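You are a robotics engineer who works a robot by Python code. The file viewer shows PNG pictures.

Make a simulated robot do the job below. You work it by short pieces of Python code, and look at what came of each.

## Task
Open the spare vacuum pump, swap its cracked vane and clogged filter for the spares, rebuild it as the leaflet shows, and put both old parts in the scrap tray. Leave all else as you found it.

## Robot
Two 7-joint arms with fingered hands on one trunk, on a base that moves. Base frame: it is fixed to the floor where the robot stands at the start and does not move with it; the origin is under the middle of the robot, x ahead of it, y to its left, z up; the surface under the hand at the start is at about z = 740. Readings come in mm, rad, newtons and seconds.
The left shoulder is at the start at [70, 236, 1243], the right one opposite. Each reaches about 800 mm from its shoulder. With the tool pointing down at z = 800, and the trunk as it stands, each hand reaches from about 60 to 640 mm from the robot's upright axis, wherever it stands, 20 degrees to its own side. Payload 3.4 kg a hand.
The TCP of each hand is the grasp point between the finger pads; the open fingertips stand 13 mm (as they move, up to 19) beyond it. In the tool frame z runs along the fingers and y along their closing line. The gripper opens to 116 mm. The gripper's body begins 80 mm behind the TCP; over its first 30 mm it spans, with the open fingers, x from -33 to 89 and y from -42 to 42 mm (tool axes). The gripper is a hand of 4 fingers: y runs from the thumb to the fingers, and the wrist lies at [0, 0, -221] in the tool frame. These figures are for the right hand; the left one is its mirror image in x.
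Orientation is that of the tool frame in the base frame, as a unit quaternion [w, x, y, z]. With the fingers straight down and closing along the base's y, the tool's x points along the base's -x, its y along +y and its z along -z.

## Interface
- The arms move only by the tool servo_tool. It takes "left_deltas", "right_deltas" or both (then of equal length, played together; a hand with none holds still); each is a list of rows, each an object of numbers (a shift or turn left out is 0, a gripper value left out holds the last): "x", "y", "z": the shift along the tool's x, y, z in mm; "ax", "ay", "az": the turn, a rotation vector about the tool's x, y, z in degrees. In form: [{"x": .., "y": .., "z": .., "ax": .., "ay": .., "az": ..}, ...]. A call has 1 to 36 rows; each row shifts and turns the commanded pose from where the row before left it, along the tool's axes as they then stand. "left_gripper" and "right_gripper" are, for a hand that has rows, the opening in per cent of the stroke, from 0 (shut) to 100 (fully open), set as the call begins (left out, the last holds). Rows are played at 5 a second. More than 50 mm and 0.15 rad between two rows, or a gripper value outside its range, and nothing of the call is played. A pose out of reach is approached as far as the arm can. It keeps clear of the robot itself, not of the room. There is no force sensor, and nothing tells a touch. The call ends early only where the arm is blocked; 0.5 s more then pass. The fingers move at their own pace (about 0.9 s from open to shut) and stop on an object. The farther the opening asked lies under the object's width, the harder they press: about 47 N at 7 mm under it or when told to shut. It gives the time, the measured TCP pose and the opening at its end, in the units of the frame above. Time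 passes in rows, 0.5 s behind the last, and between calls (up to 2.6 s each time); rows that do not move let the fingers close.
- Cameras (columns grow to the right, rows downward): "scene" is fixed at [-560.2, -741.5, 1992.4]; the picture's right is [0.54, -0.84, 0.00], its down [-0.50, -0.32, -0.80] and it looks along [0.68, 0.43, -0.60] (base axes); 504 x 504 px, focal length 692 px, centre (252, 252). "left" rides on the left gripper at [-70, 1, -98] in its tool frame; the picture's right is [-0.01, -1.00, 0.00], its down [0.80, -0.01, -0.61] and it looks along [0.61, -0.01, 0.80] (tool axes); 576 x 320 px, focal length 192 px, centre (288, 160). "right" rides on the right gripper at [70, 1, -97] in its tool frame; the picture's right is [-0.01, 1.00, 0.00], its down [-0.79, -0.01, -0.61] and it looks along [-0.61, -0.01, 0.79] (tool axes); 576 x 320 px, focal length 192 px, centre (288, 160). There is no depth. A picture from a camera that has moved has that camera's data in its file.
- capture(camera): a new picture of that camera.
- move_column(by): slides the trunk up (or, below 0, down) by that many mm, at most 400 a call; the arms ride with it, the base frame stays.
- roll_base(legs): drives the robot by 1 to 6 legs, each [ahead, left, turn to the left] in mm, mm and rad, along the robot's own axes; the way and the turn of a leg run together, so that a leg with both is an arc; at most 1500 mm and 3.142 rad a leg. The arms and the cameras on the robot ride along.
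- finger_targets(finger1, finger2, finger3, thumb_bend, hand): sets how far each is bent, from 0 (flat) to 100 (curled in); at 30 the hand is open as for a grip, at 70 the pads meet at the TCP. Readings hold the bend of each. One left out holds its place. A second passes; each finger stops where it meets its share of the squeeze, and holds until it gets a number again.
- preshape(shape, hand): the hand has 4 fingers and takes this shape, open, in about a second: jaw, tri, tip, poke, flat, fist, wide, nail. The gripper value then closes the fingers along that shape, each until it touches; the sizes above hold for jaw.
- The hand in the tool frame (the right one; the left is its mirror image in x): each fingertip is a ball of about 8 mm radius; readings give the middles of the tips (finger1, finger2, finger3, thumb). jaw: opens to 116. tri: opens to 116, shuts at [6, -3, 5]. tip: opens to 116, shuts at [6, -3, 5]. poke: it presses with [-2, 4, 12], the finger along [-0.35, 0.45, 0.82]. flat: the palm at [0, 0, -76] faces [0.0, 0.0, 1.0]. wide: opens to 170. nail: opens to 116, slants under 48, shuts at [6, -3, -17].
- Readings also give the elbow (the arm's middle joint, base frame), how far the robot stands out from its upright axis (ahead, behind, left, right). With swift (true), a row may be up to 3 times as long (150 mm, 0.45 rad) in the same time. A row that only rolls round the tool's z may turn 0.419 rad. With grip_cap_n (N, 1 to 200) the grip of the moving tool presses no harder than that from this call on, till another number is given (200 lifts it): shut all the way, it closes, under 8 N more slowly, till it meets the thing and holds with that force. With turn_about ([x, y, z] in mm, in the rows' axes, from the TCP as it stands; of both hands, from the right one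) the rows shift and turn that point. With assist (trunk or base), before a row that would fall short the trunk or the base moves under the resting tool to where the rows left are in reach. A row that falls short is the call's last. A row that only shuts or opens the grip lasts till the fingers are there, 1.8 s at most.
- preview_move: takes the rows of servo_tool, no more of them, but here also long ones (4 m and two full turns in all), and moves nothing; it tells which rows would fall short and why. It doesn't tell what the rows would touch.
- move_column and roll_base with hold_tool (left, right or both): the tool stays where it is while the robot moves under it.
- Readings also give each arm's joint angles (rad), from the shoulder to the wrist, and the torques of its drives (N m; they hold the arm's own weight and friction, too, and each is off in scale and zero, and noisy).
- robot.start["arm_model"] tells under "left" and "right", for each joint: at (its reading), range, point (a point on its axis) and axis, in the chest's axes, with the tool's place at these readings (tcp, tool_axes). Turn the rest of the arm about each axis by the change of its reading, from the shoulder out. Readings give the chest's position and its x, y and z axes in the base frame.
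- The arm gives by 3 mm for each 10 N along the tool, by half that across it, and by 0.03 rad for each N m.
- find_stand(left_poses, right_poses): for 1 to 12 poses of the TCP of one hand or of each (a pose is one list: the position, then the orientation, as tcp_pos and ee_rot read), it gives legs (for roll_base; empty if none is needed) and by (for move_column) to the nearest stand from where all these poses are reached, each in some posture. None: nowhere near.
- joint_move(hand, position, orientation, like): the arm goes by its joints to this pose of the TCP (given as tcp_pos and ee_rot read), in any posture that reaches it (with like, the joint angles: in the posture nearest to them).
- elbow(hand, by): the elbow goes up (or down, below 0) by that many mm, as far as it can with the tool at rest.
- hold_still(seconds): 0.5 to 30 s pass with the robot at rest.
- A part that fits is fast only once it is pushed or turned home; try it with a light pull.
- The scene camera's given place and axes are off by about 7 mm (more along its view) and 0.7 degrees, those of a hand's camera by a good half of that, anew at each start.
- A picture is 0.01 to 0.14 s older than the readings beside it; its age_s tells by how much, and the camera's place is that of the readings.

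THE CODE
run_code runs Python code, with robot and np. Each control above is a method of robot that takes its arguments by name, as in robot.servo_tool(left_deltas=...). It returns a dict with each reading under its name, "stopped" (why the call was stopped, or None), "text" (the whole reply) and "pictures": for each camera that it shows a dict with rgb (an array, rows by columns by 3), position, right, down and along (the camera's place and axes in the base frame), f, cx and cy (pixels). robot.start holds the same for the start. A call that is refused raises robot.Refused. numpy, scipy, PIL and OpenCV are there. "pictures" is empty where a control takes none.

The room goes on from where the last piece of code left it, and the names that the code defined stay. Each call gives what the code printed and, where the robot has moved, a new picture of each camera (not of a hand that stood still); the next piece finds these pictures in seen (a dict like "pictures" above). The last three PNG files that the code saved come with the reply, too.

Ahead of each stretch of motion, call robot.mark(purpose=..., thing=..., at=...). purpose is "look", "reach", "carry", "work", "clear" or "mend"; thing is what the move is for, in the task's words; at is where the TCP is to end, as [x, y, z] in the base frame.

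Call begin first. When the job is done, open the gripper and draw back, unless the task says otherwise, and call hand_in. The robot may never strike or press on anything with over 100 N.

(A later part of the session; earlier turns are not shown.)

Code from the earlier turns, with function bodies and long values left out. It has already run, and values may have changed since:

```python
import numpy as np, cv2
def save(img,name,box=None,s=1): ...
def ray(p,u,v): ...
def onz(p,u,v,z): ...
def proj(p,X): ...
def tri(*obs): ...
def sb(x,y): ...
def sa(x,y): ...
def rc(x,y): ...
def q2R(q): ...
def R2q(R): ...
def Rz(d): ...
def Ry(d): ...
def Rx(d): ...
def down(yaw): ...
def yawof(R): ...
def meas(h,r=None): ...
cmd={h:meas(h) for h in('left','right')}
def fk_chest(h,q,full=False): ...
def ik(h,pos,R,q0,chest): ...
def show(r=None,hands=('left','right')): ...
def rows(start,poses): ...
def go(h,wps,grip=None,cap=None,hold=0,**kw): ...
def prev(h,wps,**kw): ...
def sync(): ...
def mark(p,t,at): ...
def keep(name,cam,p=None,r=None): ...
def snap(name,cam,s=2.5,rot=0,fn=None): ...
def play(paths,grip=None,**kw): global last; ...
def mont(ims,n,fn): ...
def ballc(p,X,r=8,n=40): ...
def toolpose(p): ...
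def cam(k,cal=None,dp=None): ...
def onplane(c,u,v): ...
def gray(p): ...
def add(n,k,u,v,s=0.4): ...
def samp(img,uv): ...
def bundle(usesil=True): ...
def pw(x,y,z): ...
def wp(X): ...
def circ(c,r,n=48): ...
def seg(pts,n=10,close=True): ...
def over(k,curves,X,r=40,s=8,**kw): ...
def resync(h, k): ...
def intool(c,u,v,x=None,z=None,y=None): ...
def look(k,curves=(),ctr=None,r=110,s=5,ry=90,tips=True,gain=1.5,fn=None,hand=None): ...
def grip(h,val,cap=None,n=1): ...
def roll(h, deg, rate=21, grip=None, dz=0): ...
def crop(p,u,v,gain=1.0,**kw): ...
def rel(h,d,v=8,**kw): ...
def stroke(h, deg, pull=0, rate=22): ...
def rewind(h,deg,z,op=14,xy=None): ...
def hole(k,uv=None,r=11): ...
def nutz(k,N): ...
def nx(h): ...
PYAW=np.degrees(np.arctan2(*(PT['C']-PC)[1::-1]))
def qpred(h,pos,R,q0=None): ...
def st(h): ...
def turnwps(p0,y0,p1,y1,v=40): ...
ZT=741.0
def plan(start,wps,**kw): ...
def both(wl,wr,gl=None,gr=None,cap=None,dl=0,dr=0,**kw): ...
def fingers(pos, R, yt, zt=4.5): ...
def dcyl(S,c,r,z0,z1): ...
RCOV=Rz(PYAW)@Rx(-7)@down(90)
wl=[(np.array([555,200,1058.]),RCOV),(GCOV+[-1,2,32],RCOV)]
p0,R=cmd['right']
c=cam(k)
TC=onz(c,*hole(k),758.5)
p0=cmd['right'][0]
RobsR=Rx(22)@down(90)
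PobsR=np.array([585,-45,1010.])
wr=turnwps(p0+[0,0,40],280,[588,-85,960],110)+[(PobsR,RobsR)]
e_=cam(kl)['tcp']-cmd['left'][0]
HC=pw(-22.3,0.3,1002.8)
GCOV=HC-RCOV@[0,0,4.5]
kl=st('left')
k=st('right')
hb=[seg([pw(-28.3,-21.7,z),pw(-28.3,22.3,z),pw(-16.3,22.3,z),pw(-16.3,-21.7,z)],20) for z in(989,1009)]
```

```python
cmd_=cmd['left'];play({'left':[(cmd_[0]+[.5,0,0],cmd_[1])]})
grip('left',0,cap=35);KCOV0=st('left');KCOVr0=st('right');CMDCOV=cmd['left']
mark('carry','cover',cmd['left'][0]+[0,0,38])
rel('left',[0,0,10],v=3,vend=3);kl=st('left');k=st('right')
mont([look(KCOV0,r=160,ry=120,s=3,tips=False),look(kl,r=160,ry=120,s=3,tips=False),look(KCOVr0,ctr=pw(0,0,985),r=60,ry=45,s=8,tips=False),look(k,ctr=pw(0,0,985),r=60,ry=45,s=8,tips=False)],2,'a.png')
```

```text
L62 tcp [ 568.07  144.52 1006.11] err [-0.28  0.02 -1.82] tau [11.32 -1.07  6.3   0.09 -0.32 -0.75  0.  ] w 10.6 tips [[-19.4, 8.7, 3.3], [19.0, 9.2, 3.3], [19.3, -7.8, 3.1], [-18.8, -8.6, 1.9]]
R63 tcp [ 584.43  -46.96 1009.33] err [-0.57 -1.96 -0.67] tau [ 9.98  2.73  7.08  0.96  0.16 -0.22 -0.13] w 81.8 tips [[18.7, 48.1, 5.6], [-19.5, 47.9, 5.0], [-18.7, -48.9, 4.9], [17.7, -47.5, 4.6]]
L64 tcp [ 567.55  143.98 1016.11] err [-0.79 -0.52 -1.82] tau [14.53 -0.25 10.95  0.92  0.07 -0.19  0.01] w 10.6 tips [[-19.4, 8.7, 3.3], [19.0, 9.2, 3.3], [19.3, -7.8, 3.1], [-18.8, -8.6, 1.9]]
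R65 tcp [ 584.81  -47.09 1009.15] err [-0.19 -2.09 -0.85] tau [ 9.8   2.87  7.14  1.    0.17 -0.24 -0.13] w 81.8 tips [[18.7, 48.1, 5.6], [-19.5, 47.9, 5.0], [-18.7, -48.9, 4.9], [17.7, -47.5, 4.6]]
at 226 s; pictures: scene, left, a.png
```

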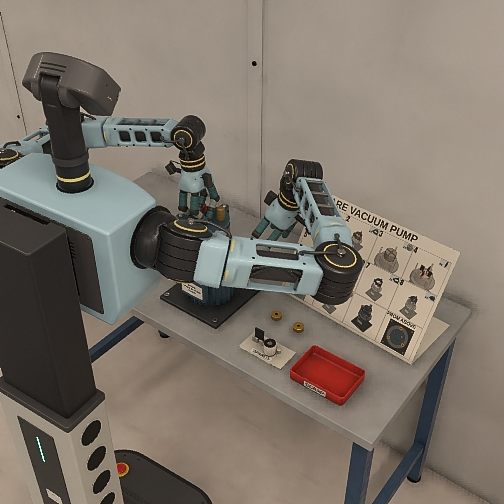

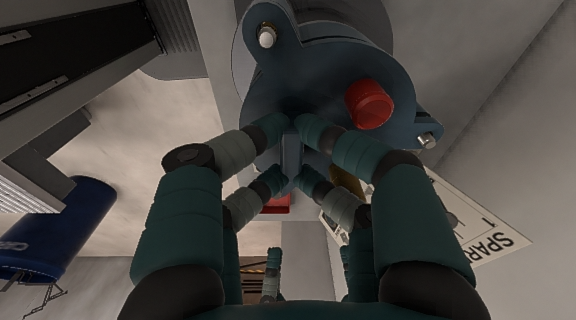

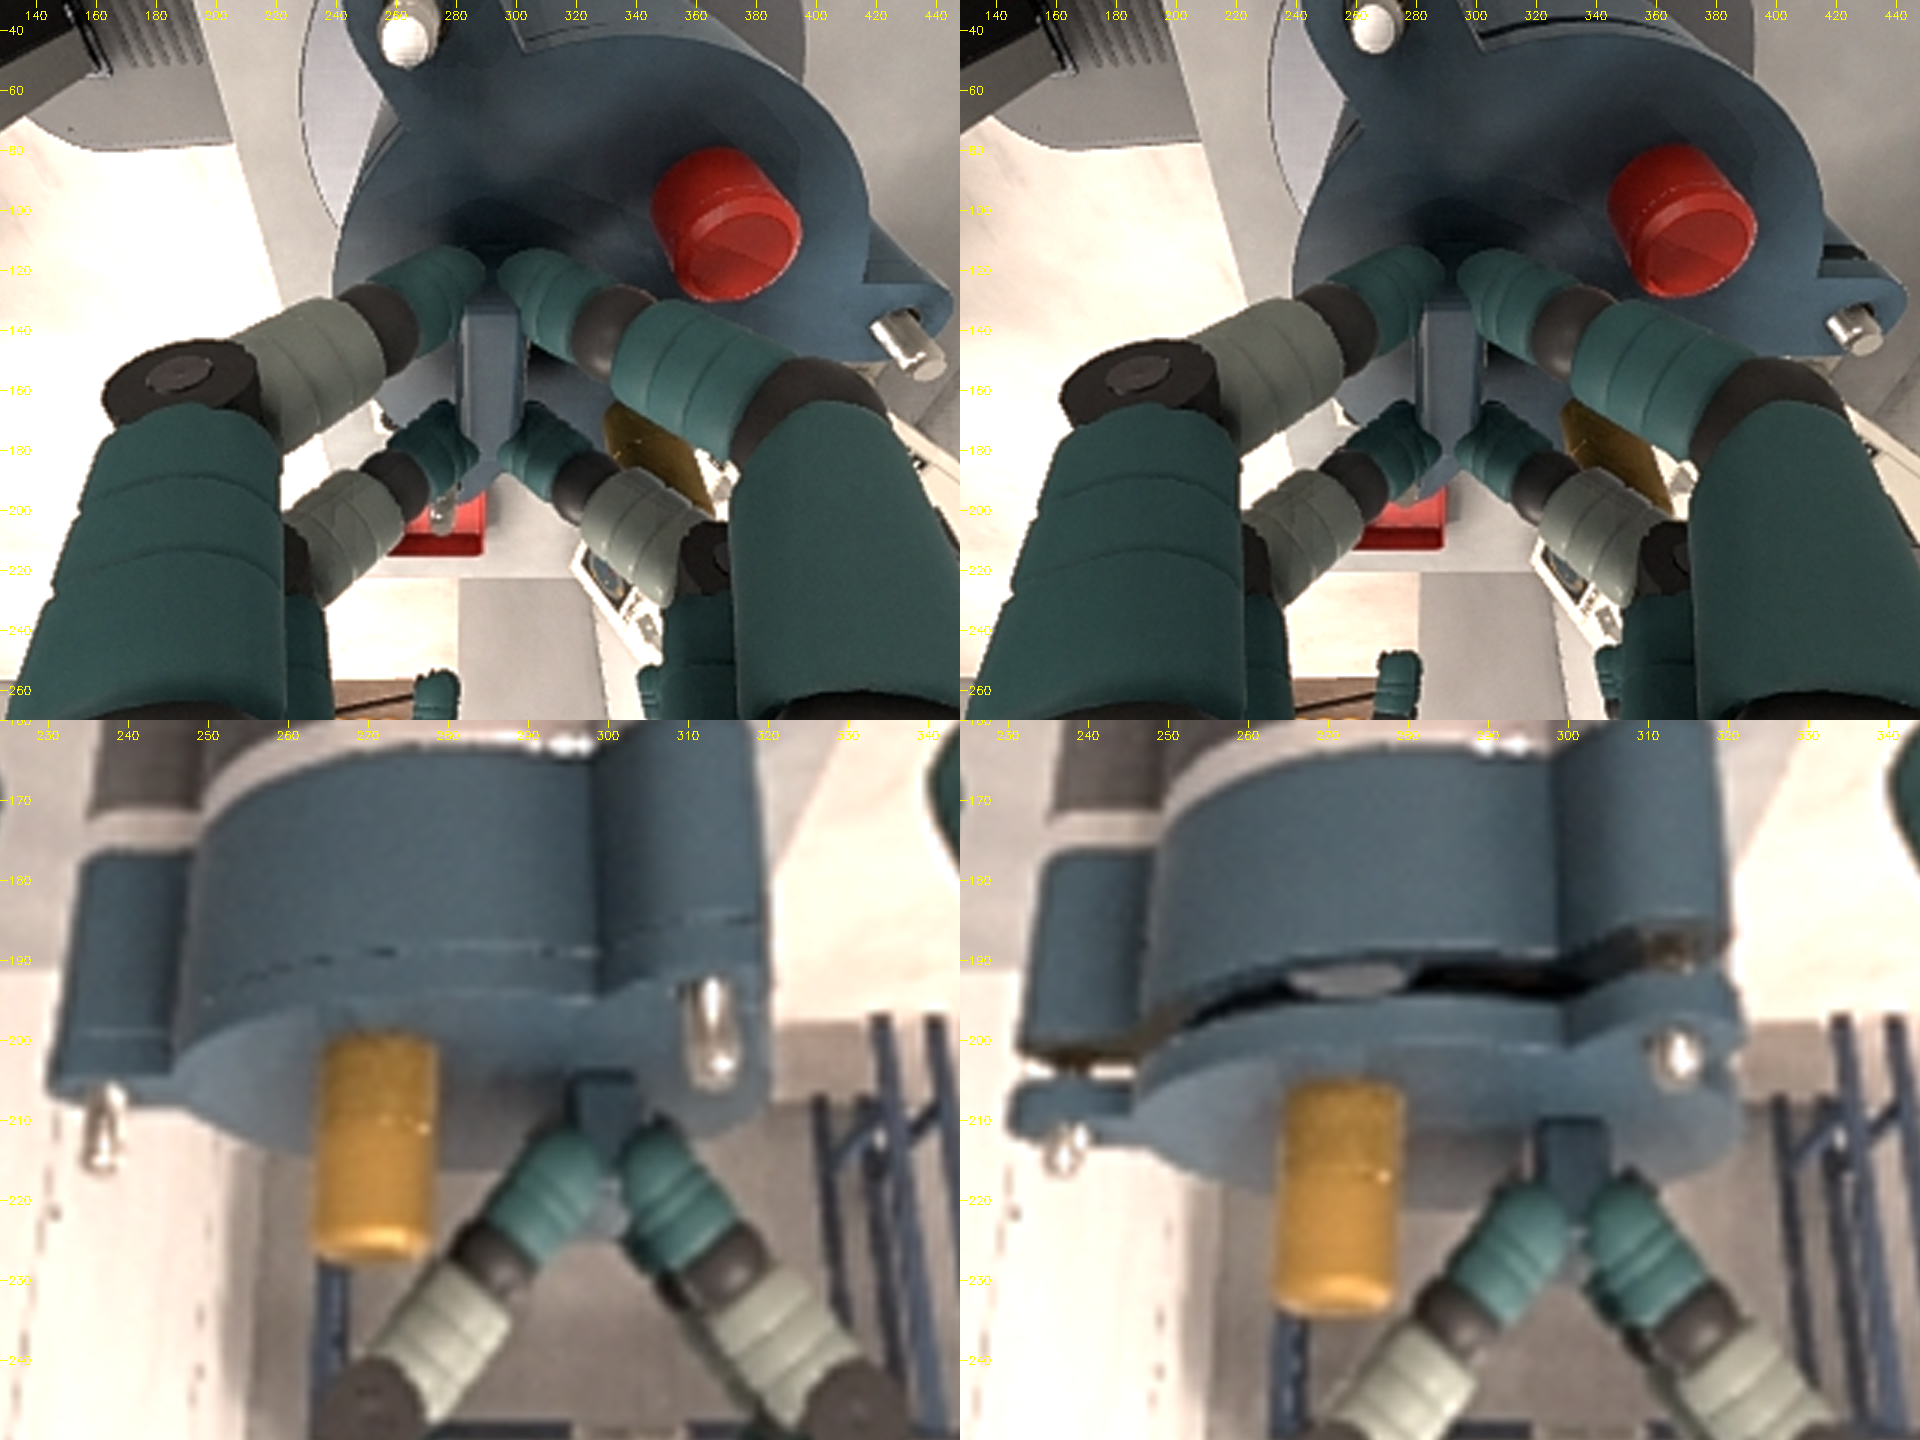

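```python
p0,R=cmd['left']
TCOV=np.array([558,622,CMDCOV[0][2]-(981-ZT)]);print(TCOV,qpred('left',TCOV,R))
go('left',[(p0+[0,0,28],R,6),(p0+[0,25,52],R,20)],v0=4,vend=12)
KCOV1=kl=st('left');k=st('right')
mont([look(KCOV0,r=160,ry=150,s=3,tips=False),look(kl,r=160,ry=150,s=3,tips=False)],2,'a.png')
look(k,ctr=pw(0,0,1000),r=70,ry=60,s=9,tips=False,fn='b.png');
```

```text
[558.   622.   767.93] (array([ 0.85,  1.12, -1.4 ,  1.05, -1.45,  1.03, -0.24]), np.float64(0.0))
L66 tcp [ 567.62  168.63 1068.75] err [-0.73 -0.86 -1.18] tau [14.28 -0.94 10.5   0.04  0.08 -0.17 -0.04] w 10.6 tips [[-19.4, 8.7, 3.3], [19.0, 9.2, 3.3], [19.3, -7.8, 3.1], [-18.8, -8.6, 1.9]]
R67 tcp [ 584.76  -46.84 1009.1 ] err [-0.24 -1.84 -0.9 ] tau [10.48  2.25  7.06  0.65  0.14 -0.22 -0.14] w 81.8 tips [[18.7, 48.1, 5.6], [-19.5, 47.9, 5.0], [-18.7, -48.9, 4.9], [17.7, -47.5, 4.6]]
at 228 s; pictures: scene, left, a.png, b.png
```

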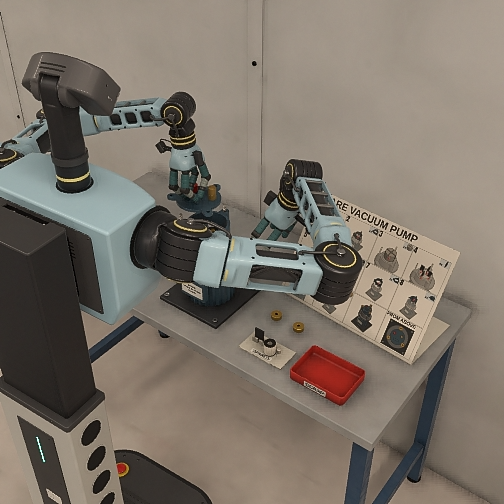

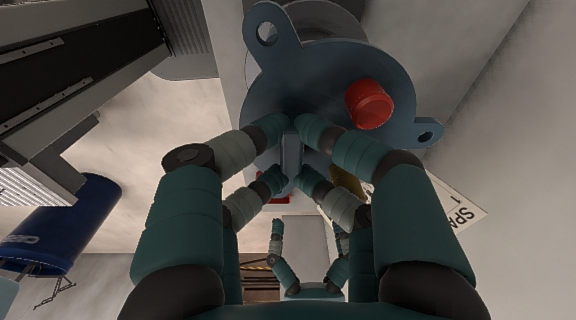

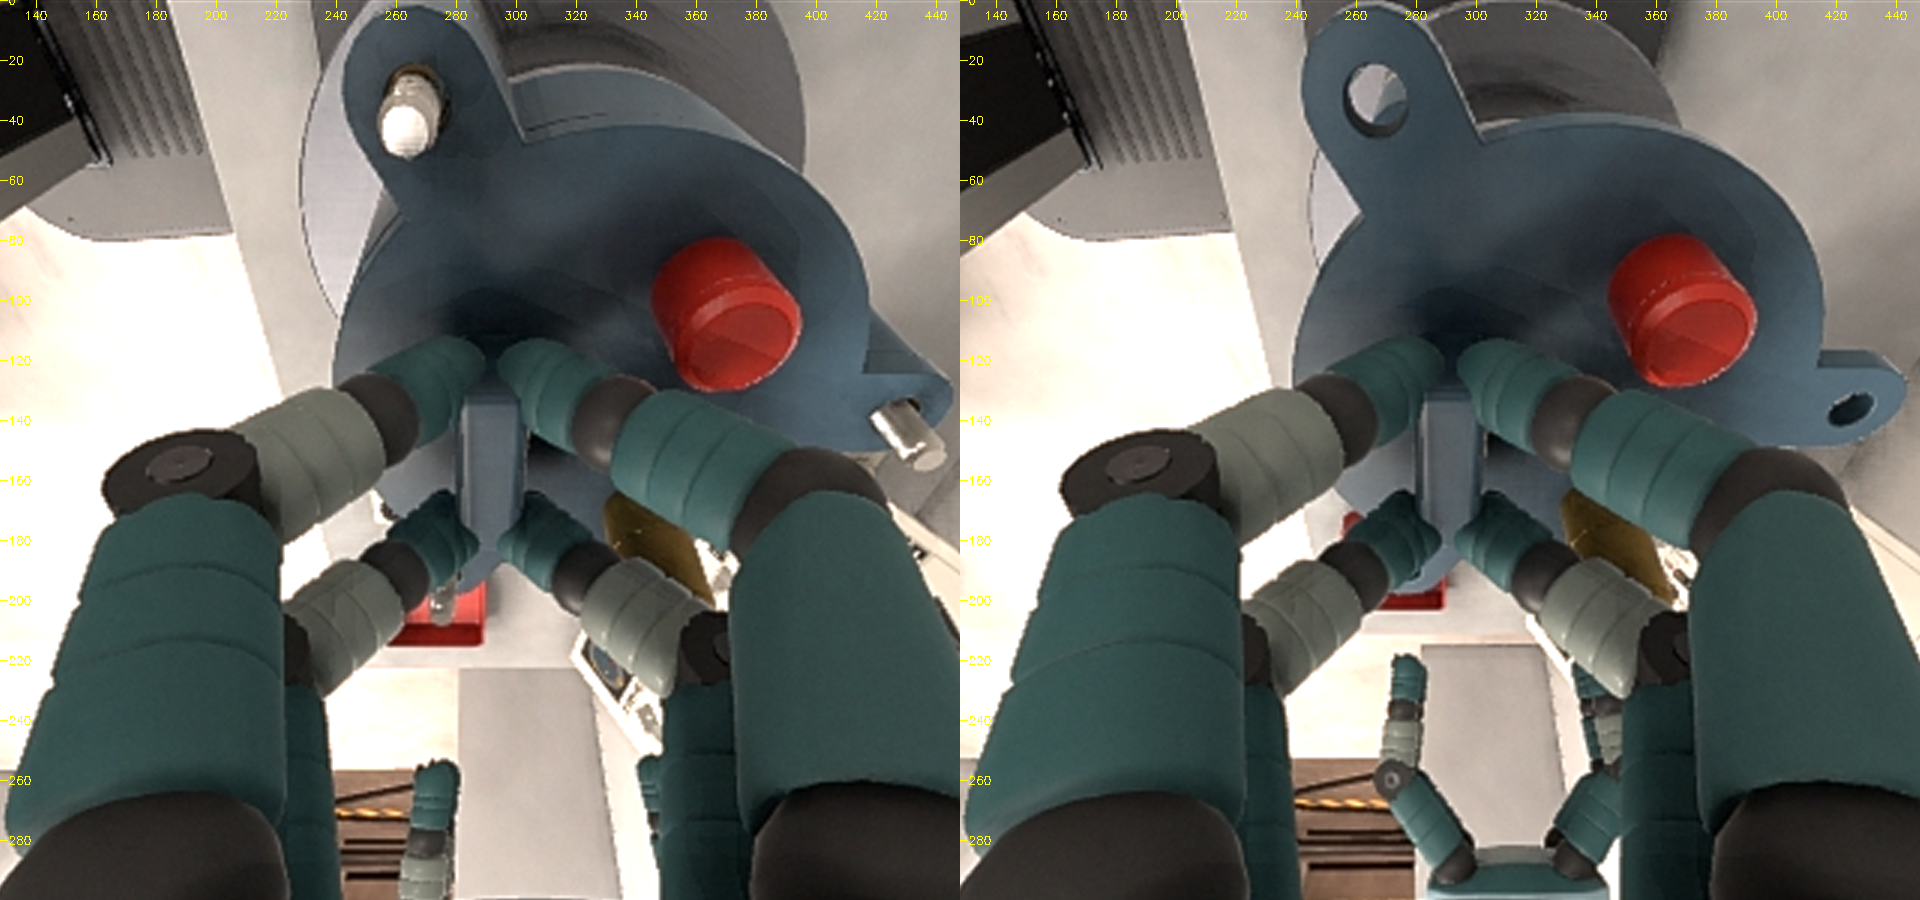

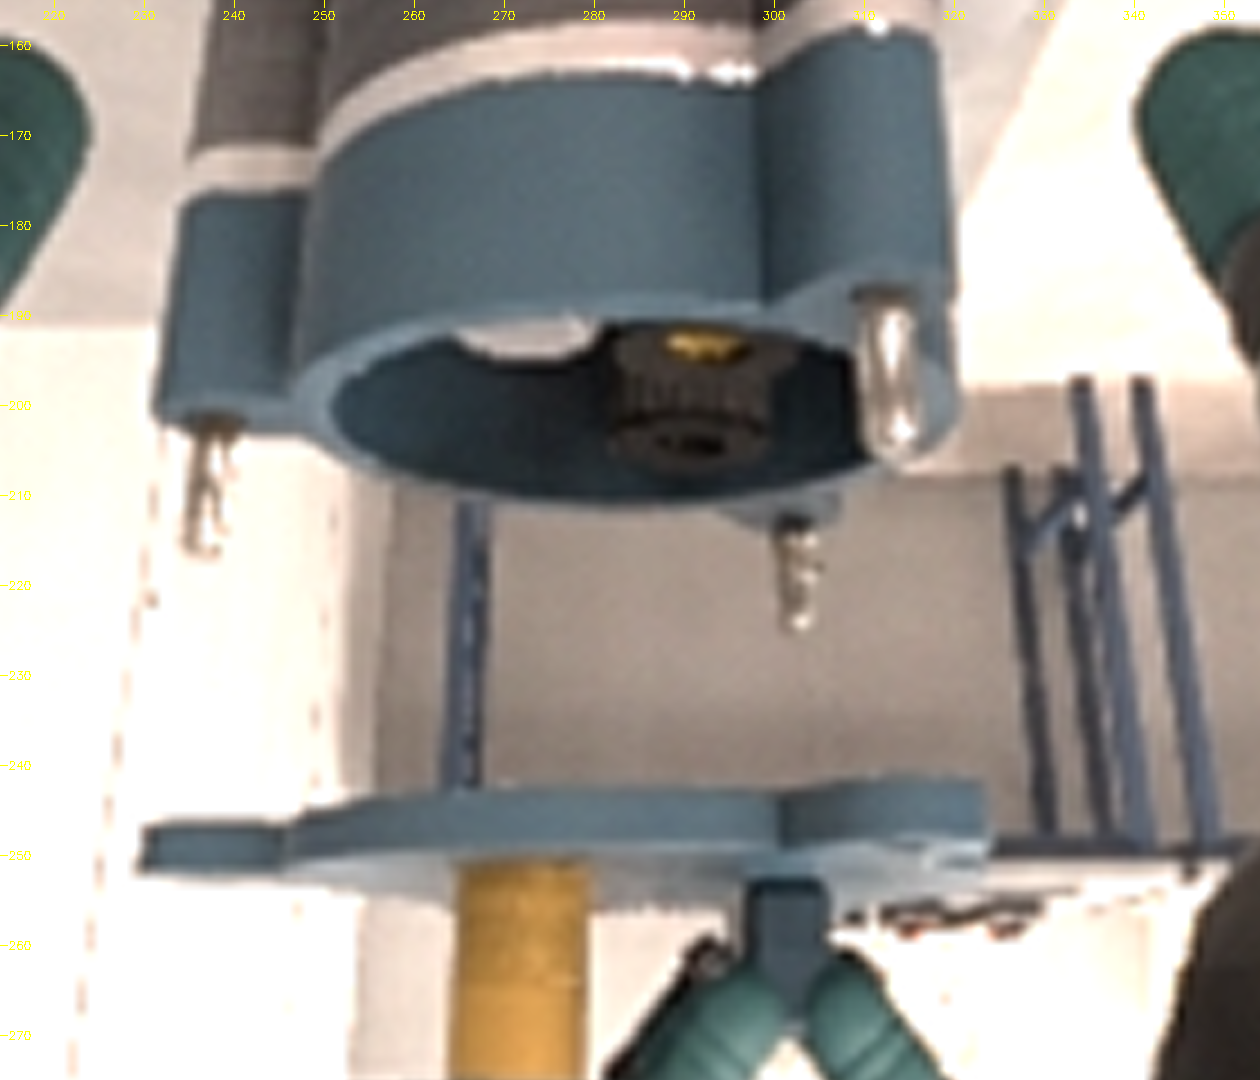

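```python
R=cmd['left'][1]
mark('carry','cover',TCOV)
go('left',[(np.array([562,400,1060.]),R),(np.array([558,600,900.]),R),(TCOV+[0,0,35],R),(TCOV+[0,0,4],R,10),(TCOV+[0,0,-1.5],R,2.5)],vend=2.5);kl=st('left')
look(kl,r=200,ry=150,s=3,tips=False,fn='a.png');
```

```text
L68 tcp [558.7  622.2  767.02] err [0.7  0.2  0.59] tau [ 8.25  5.23  6.24 -0.7   0.15 -0.03  0.01] w 10.6 tips [[-19.4, 8.7, 3.3], [19.0, 9.2, 3.3], [19.3, -7.8, 3.1], [-18.8, -8.6, 1.9]]
at 233 s; pictures: scene, left, a.png
```

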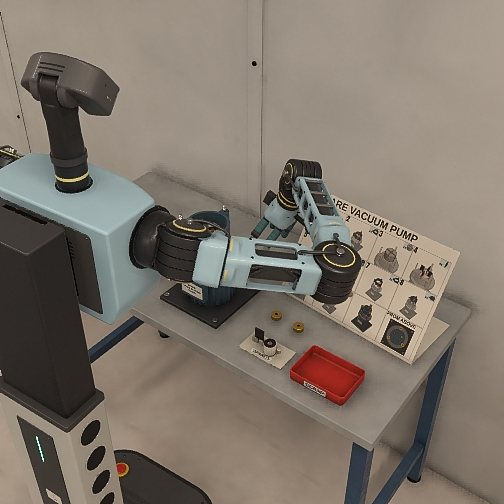

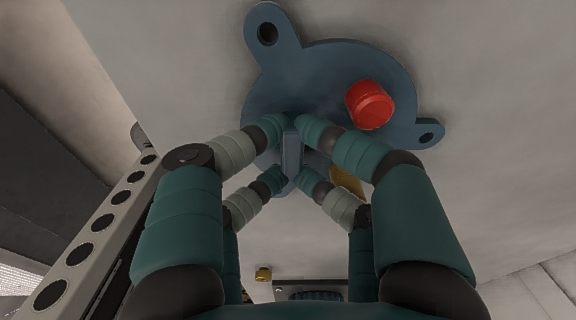

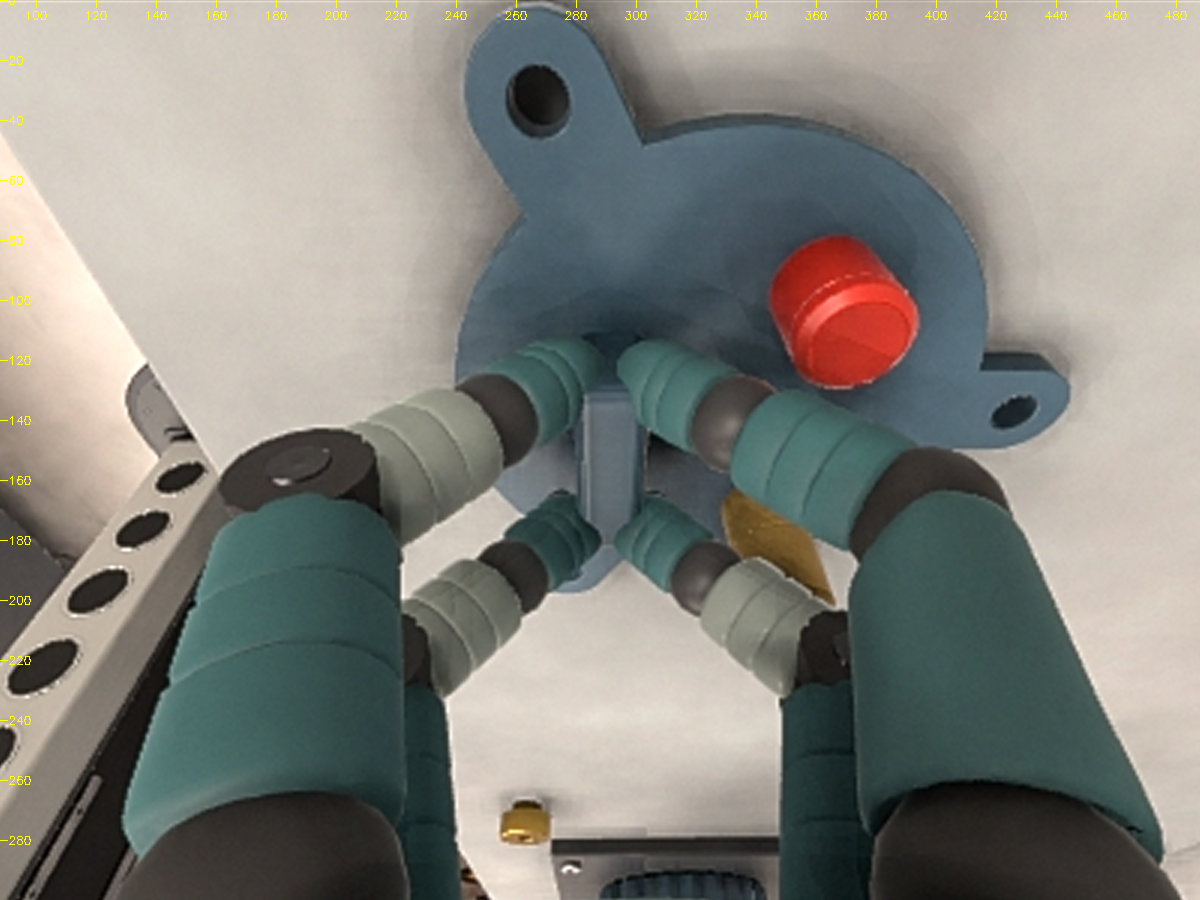

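```python
p0,R=cmd['left']
mark('clear','cover',p0+[0,0,45])
play({'left':[(p0+d,R) for d in([0,0,0],[-.3,0,.5],[-.8,0,.5],[-.8,0,.5])]},{'left':16})
KCOVT=st('left');CMDCOVT=cmd['left']
p0=cmd['left'][0]
go('left',[(p0+[-1,3,45],R,12)],vend=12);KCOVT2=st('left')
RRING=down(PYAW+180)
GRING=pw(11,0,981)
mark('reach','filter ring',GRING+[0,0,65])
go('left',[(np.array([580,470,990.]),down(125)),(np.array([598,250,1060.]),down(168)),(GRING+[0,0,65],RRING)],grip=100,v0=12)
last=robot.preshape(shape='wide',hand='left')
kl=st('left');k=st('right');show(hands=['left'])
def outline(z,r=56,hw=12,f=pw):
    t=np.radians(np.arange(0,360,3.));P=[(r*np.cos(a),r*np.sin(a)) for a in t if abs((np.degrees(a)+60)%120-60)>np.degrees(np.arcsin(hw/r))]
    for a in(0,120,240):
        E=[(x,s*hw) for s in(-1,1) for x in np.arange(np.sqrt(r*r-hw*hw),69,3)]+[(69+hw*np.cos(b),hw*np.sin(b)) for b in np.radians(np.arange(-90,91,15))]+[(69+5.4*np.cos(b),5.4*np.sin(b)) for b in np.radians(np.arange(0,360,30))]
        P+=[tuple((Rz(a)@[x,y,0])[:2]) for x,y in E]
    return np.array([f(x,y,z) for x,y in P])
look(kl,[outline(981),circ(pw(0,0,981),50,60)],r=130,ry=110,s=5,ctr=pw(0,0,975),fn='a.png')
look(k,[outline(z) for z in(981,941,935)],r=60,ry=55,s=9,ctr=pw(0,0,955),tips=False,fn='b.png');
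```

```text
L69 tcp [556.34 621.26 766.21] err [-0.86 -0.74 -0.72] tau [ 8.32  5.99  6.17 -0.27  0.24  0.25 -0.02] w 18.3 tips [[-19.2, 13.4, 3.3], [18.2, 12.1, 3.2], [18.3, -13.1, 3.7], [-18.6, -11.8, 2.0]]
L70 tcp [555.15 624.65 811.62] err [-1.05 -0.35 -0.31] tau [ 9.24  4.89  7.55 -0.33  0.21  0.1  -0.08] w 18.8 tips [[-18.5, 17.3, 5.1], [19.2, 15.5, 4.5], [19.8, -17.6, 3.0], [-19.1, -16.1, 4.3]]
L71 tcp [ 601.53  137.95 1045.49] err [ 0.19 -2.04 -0.51] tau [13.69 -1.02  8.68  0.53  0.04  0.07  0.02] w 169.9 tips [[-18.8, 94.0, -13.2], [18.7, 93.5, -13.3], [18.9, -93.9, -12.8], [-19.5, -93.8, -14.1]]
R72 tcp [ 584.67  -46.68 1009.01] err [-0.33 -1.68 -0.99] tau [10.13  2.56  7.09  0.68  0.21 -0.2  -0.15] w 81.8 tips [[18.7, 48.1, 5.6], [-19.5, 47.9, 5.0], [-18.7, -48.9, 4.9], [17.7, -47.5, 4.6]]
left t 242.5 pos [ 602.4  138.  1045.7] yaw 175.8 z [-0.01  0.   -1.  ] err [ 1.06 -1.99 -0.3 ] [ 0.01  0.34 -0.14] w 169.9 wide 
   q [ 1.47  0.26 -1.35  1.48 -1.69  1.75  2.7 ] tau [13.69 -1.02  8.68  0.53  0.04  0.07  0.02] bend [0.0, 0.0, 0.0, 0.0]
at 242 s; pictures: scene, left, a.png, b.png
```

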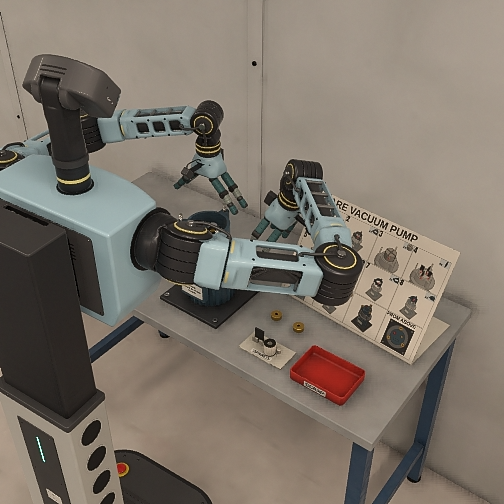

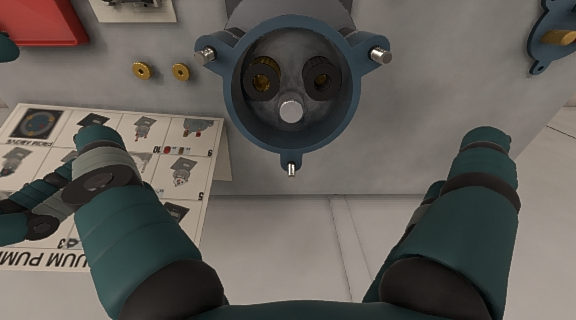

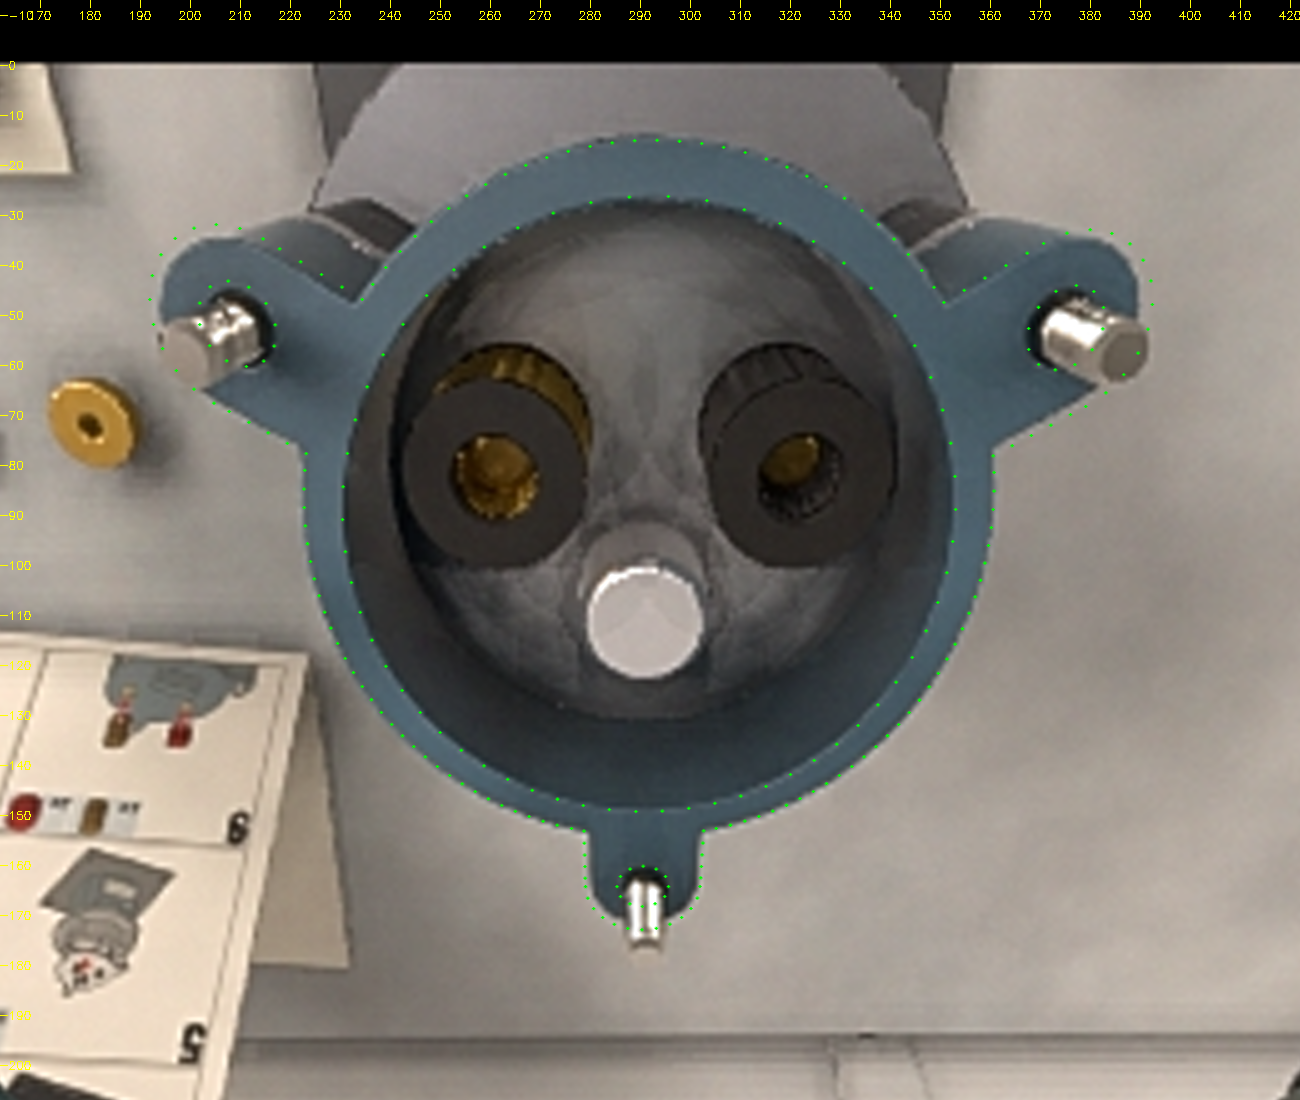

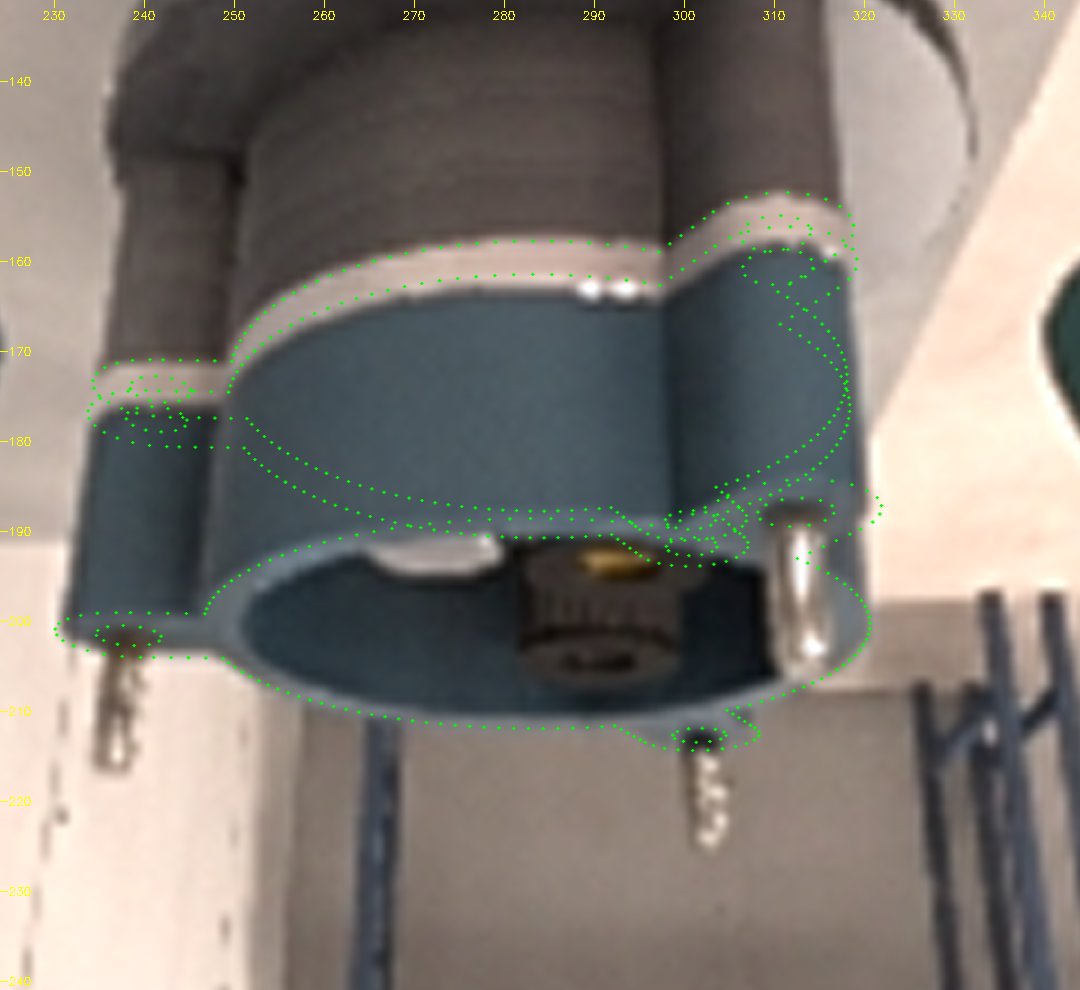

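```python
KRING_TOP=kl
def err(h,k): return cam(k)['tcp']-cmd[h][0]
GRING=pw(9,0,980);e_=err('left',kl)*.7
mark('reach','filter ring',GRING)
go('left',[(GRING-e_+[0,0,25],RRING,12),(GRING-e_,RRING,7)],grip=77,vend=3);kl=st('left');k=st('right');show(hands=['left'])
look(kl,[outline(981,hw=11)],r=180,ry=120,s=4,ctr=pw(0,0,981),fn='a.png')
look(k,[outline(981,hw=11)],r=60,ry=55,s=9,ctr=pw(0,0,985),hand=kl,fn='b.png');
```

```text
L73 tcp [597.76 141.46 980.62] err [-1.46 -0.11  0.27] tau [12.94 -0.48  8.55  1.18 -0.02 -0.06  0.02] w 130.3 tips [[-18.9, 73.1, 0.7], [18.3, 73.4, 0.5], [19.2, -73.0, 0.6], [-18.7, -74.1, 0.1]]
R74 tcp [ 584.77  -46.63 1009.01] err [-0.23 -1.63 -0.99] tau [10.23  2.72  7.18  0.6   0.18 -0.24 -0.17] w 81.8 tips [[18.7, 48.1, 5.6], [-19.5, 47.9, 5.0], [-18.7, -48.9, 4.9], [17.7, -47.5, 4.6]]
left t 244.4 pos [598.3 142.  980.9] yaw 175.8 z [-0.01  0.   -1.  ] err [-0.92  0.43  0.55] [ 0.01  0.34 -0.14] w 130.3 wide 
   q [ 1.37  0.28 -1.43  1.5  -1.77  1.64  2.69] tau [12.94 -0.48  8.55  1.18 -0.02 -0.06  0.02] bend [23.0, 23.0, 23.0, 31.0]
at 244 s; pictures: scene, left, a.png, b.png
```

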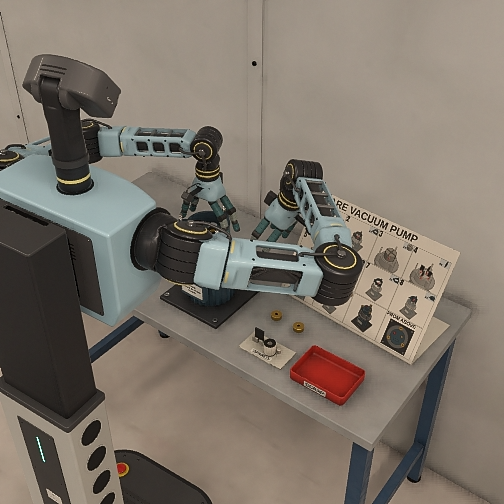

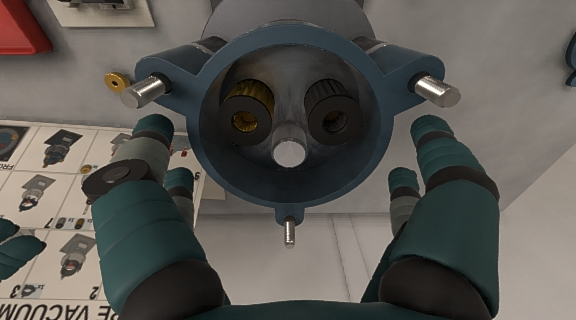

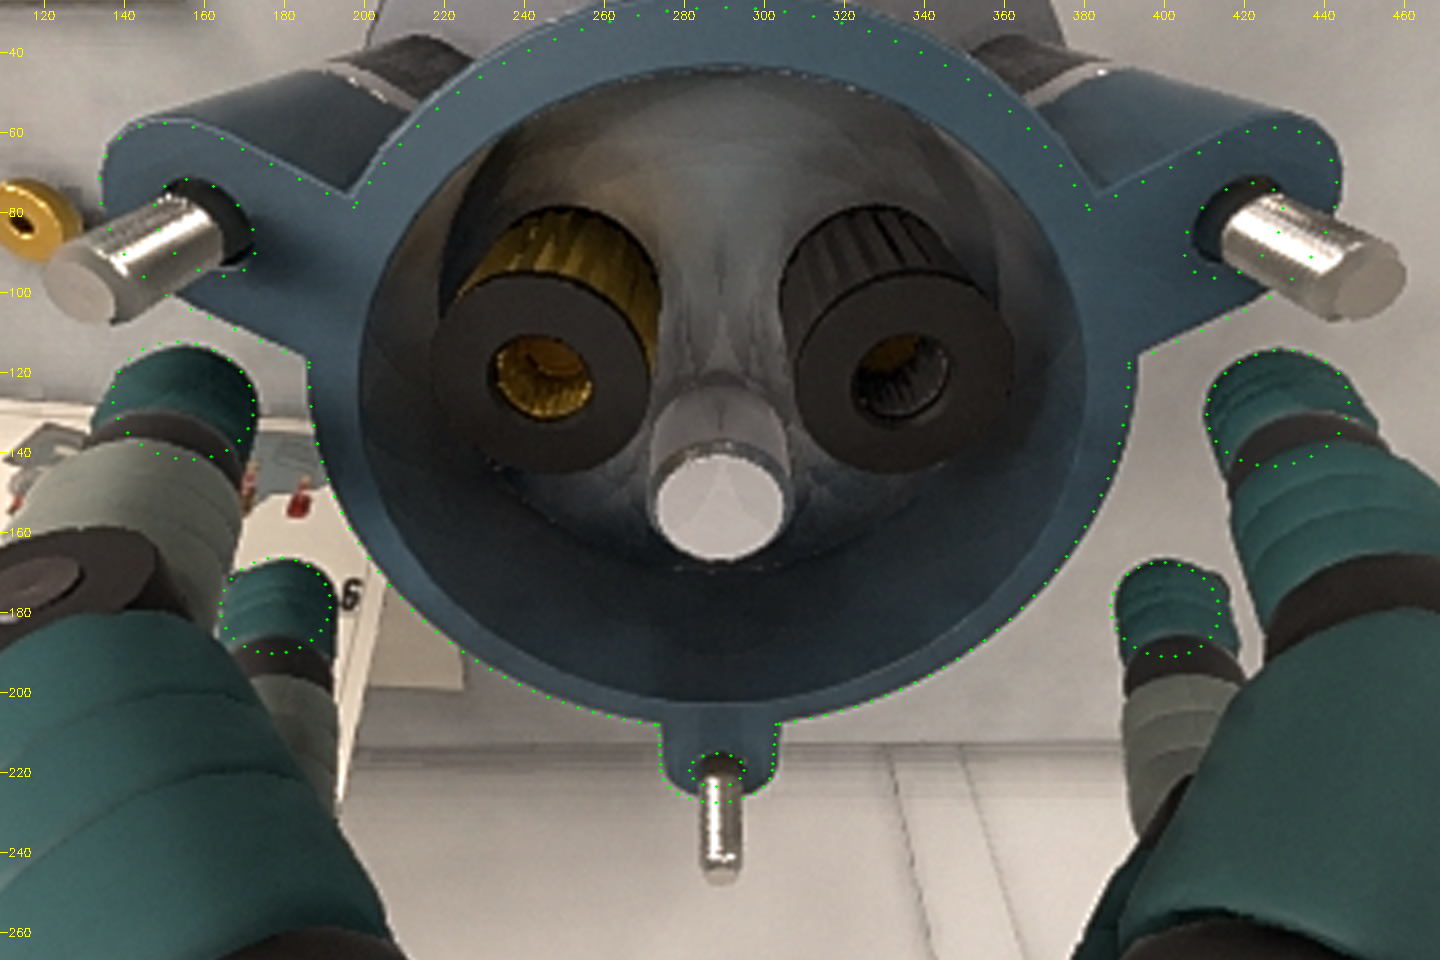

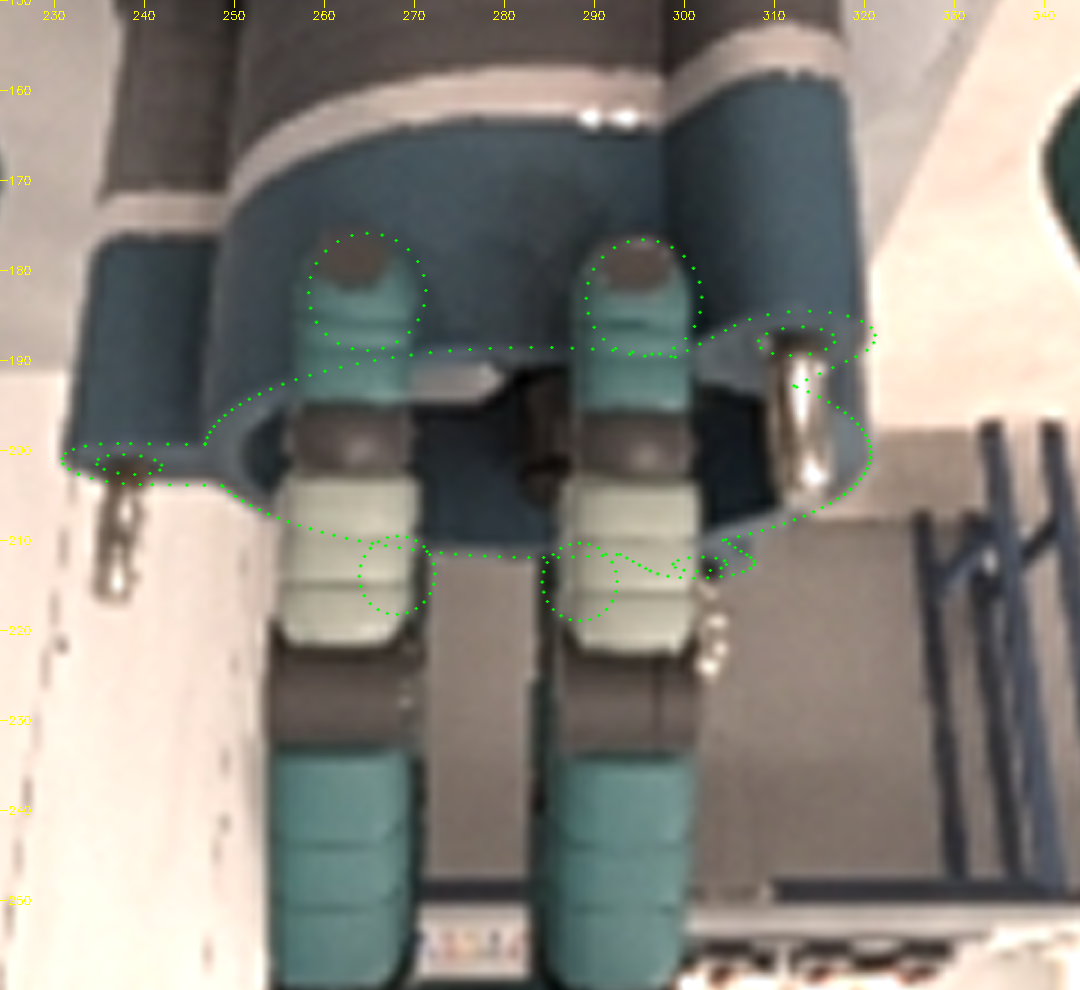

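```python
rel('left',[0,-.7,-2.5],v=3)
grip('left',45,cap=20);KRING0=st('left');KRINGr0=st('right');CMDRING=cmd['left'];show(hands=['left'])
mark('carry','filter ring',cmd['left'][0]+[0,0,75])
rel('left',[0,0,10],v=3,vend=3);kl=st('left');k=st('right')
mont([look(KRING0,r=180,ry=130,s=2.6,tips=False),look(kl,r=180,ry=130,s=2.6,tips=False),look(KRINGr0,ctr=pw(0,0,965),r=58,ry=45,s=8,tips=False),look(k,ctr=pw(0,0,965),r=58,ry=45,s=8,tips=False)],2,'a.png')
```

```text
L75 tcp [601.87 140.89 977.97] err [2.65 0.03 0.12] tau [11.63 -1.94  7.69  1.97  1.66  0.87  0.12] w 96.4 tips [[-19.5, 58.1, 4.8], [19.2, 49.8, 6.0], [18.6, -47.6, 5.2], [-19.9, -57.3, 4.7]]
R76 tcp [ 585.29  -46.64 1008.2 ] err [ 0.29 -1.64 -1.8 ] tau [ 9.65  3.06  7.43  0.95  0.18 -0.22 -0.11] w 81.8 tips [[18.7, 48.1, 5.6], [-19.5, 47.9, 5.0], [-18.7, -48.9, 4.9], [17.7, -47.5, 4.6]]
left t 246.4 pos [603.2 141.3 977.1] yaw 175.4 z [ 0.  0. -1.] err [ 3.98  0.43 -0.75] [ 0.11 -0.23 -0.49] w 96.4 wide 
   q [ 1.36  0.28 -1.43  1.5  -1.78  1.63  2.69] tau [11.63 -1.94  7.69  1.97  1.66  0.87  0.12] bend [35.0, 41.0, 42.0, 36.0]
L77 tcp [601.69 140.55 984.09] err [ 2.48 -0.31 -3.77] tau [13.96 -2.69 10.43  3.32  3.28  1.69  0.34] w 93.7 tips [[-19.5, 58.1, 4.8], [19.3, 48.4, 6.1], [18.6, -47.6, 5.2], [-20.0, -56.8, 3.9]]
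R78 tcp [ 585.74  -46.27 1008.47] err [ 0.74 -1.27 -1.53] tau [ 9.71  2.95  7.33  0.99  0.14 -0.27 -0.1 ] w 81.8 tips [[18.7, 48.1, 5.6], [-19.5, 47.9, 5.0], [-18.7, -48.9, 4.9], [17.7, -47.5, 4.6]]
at 248 s; pictures: scene, left, a.png
```

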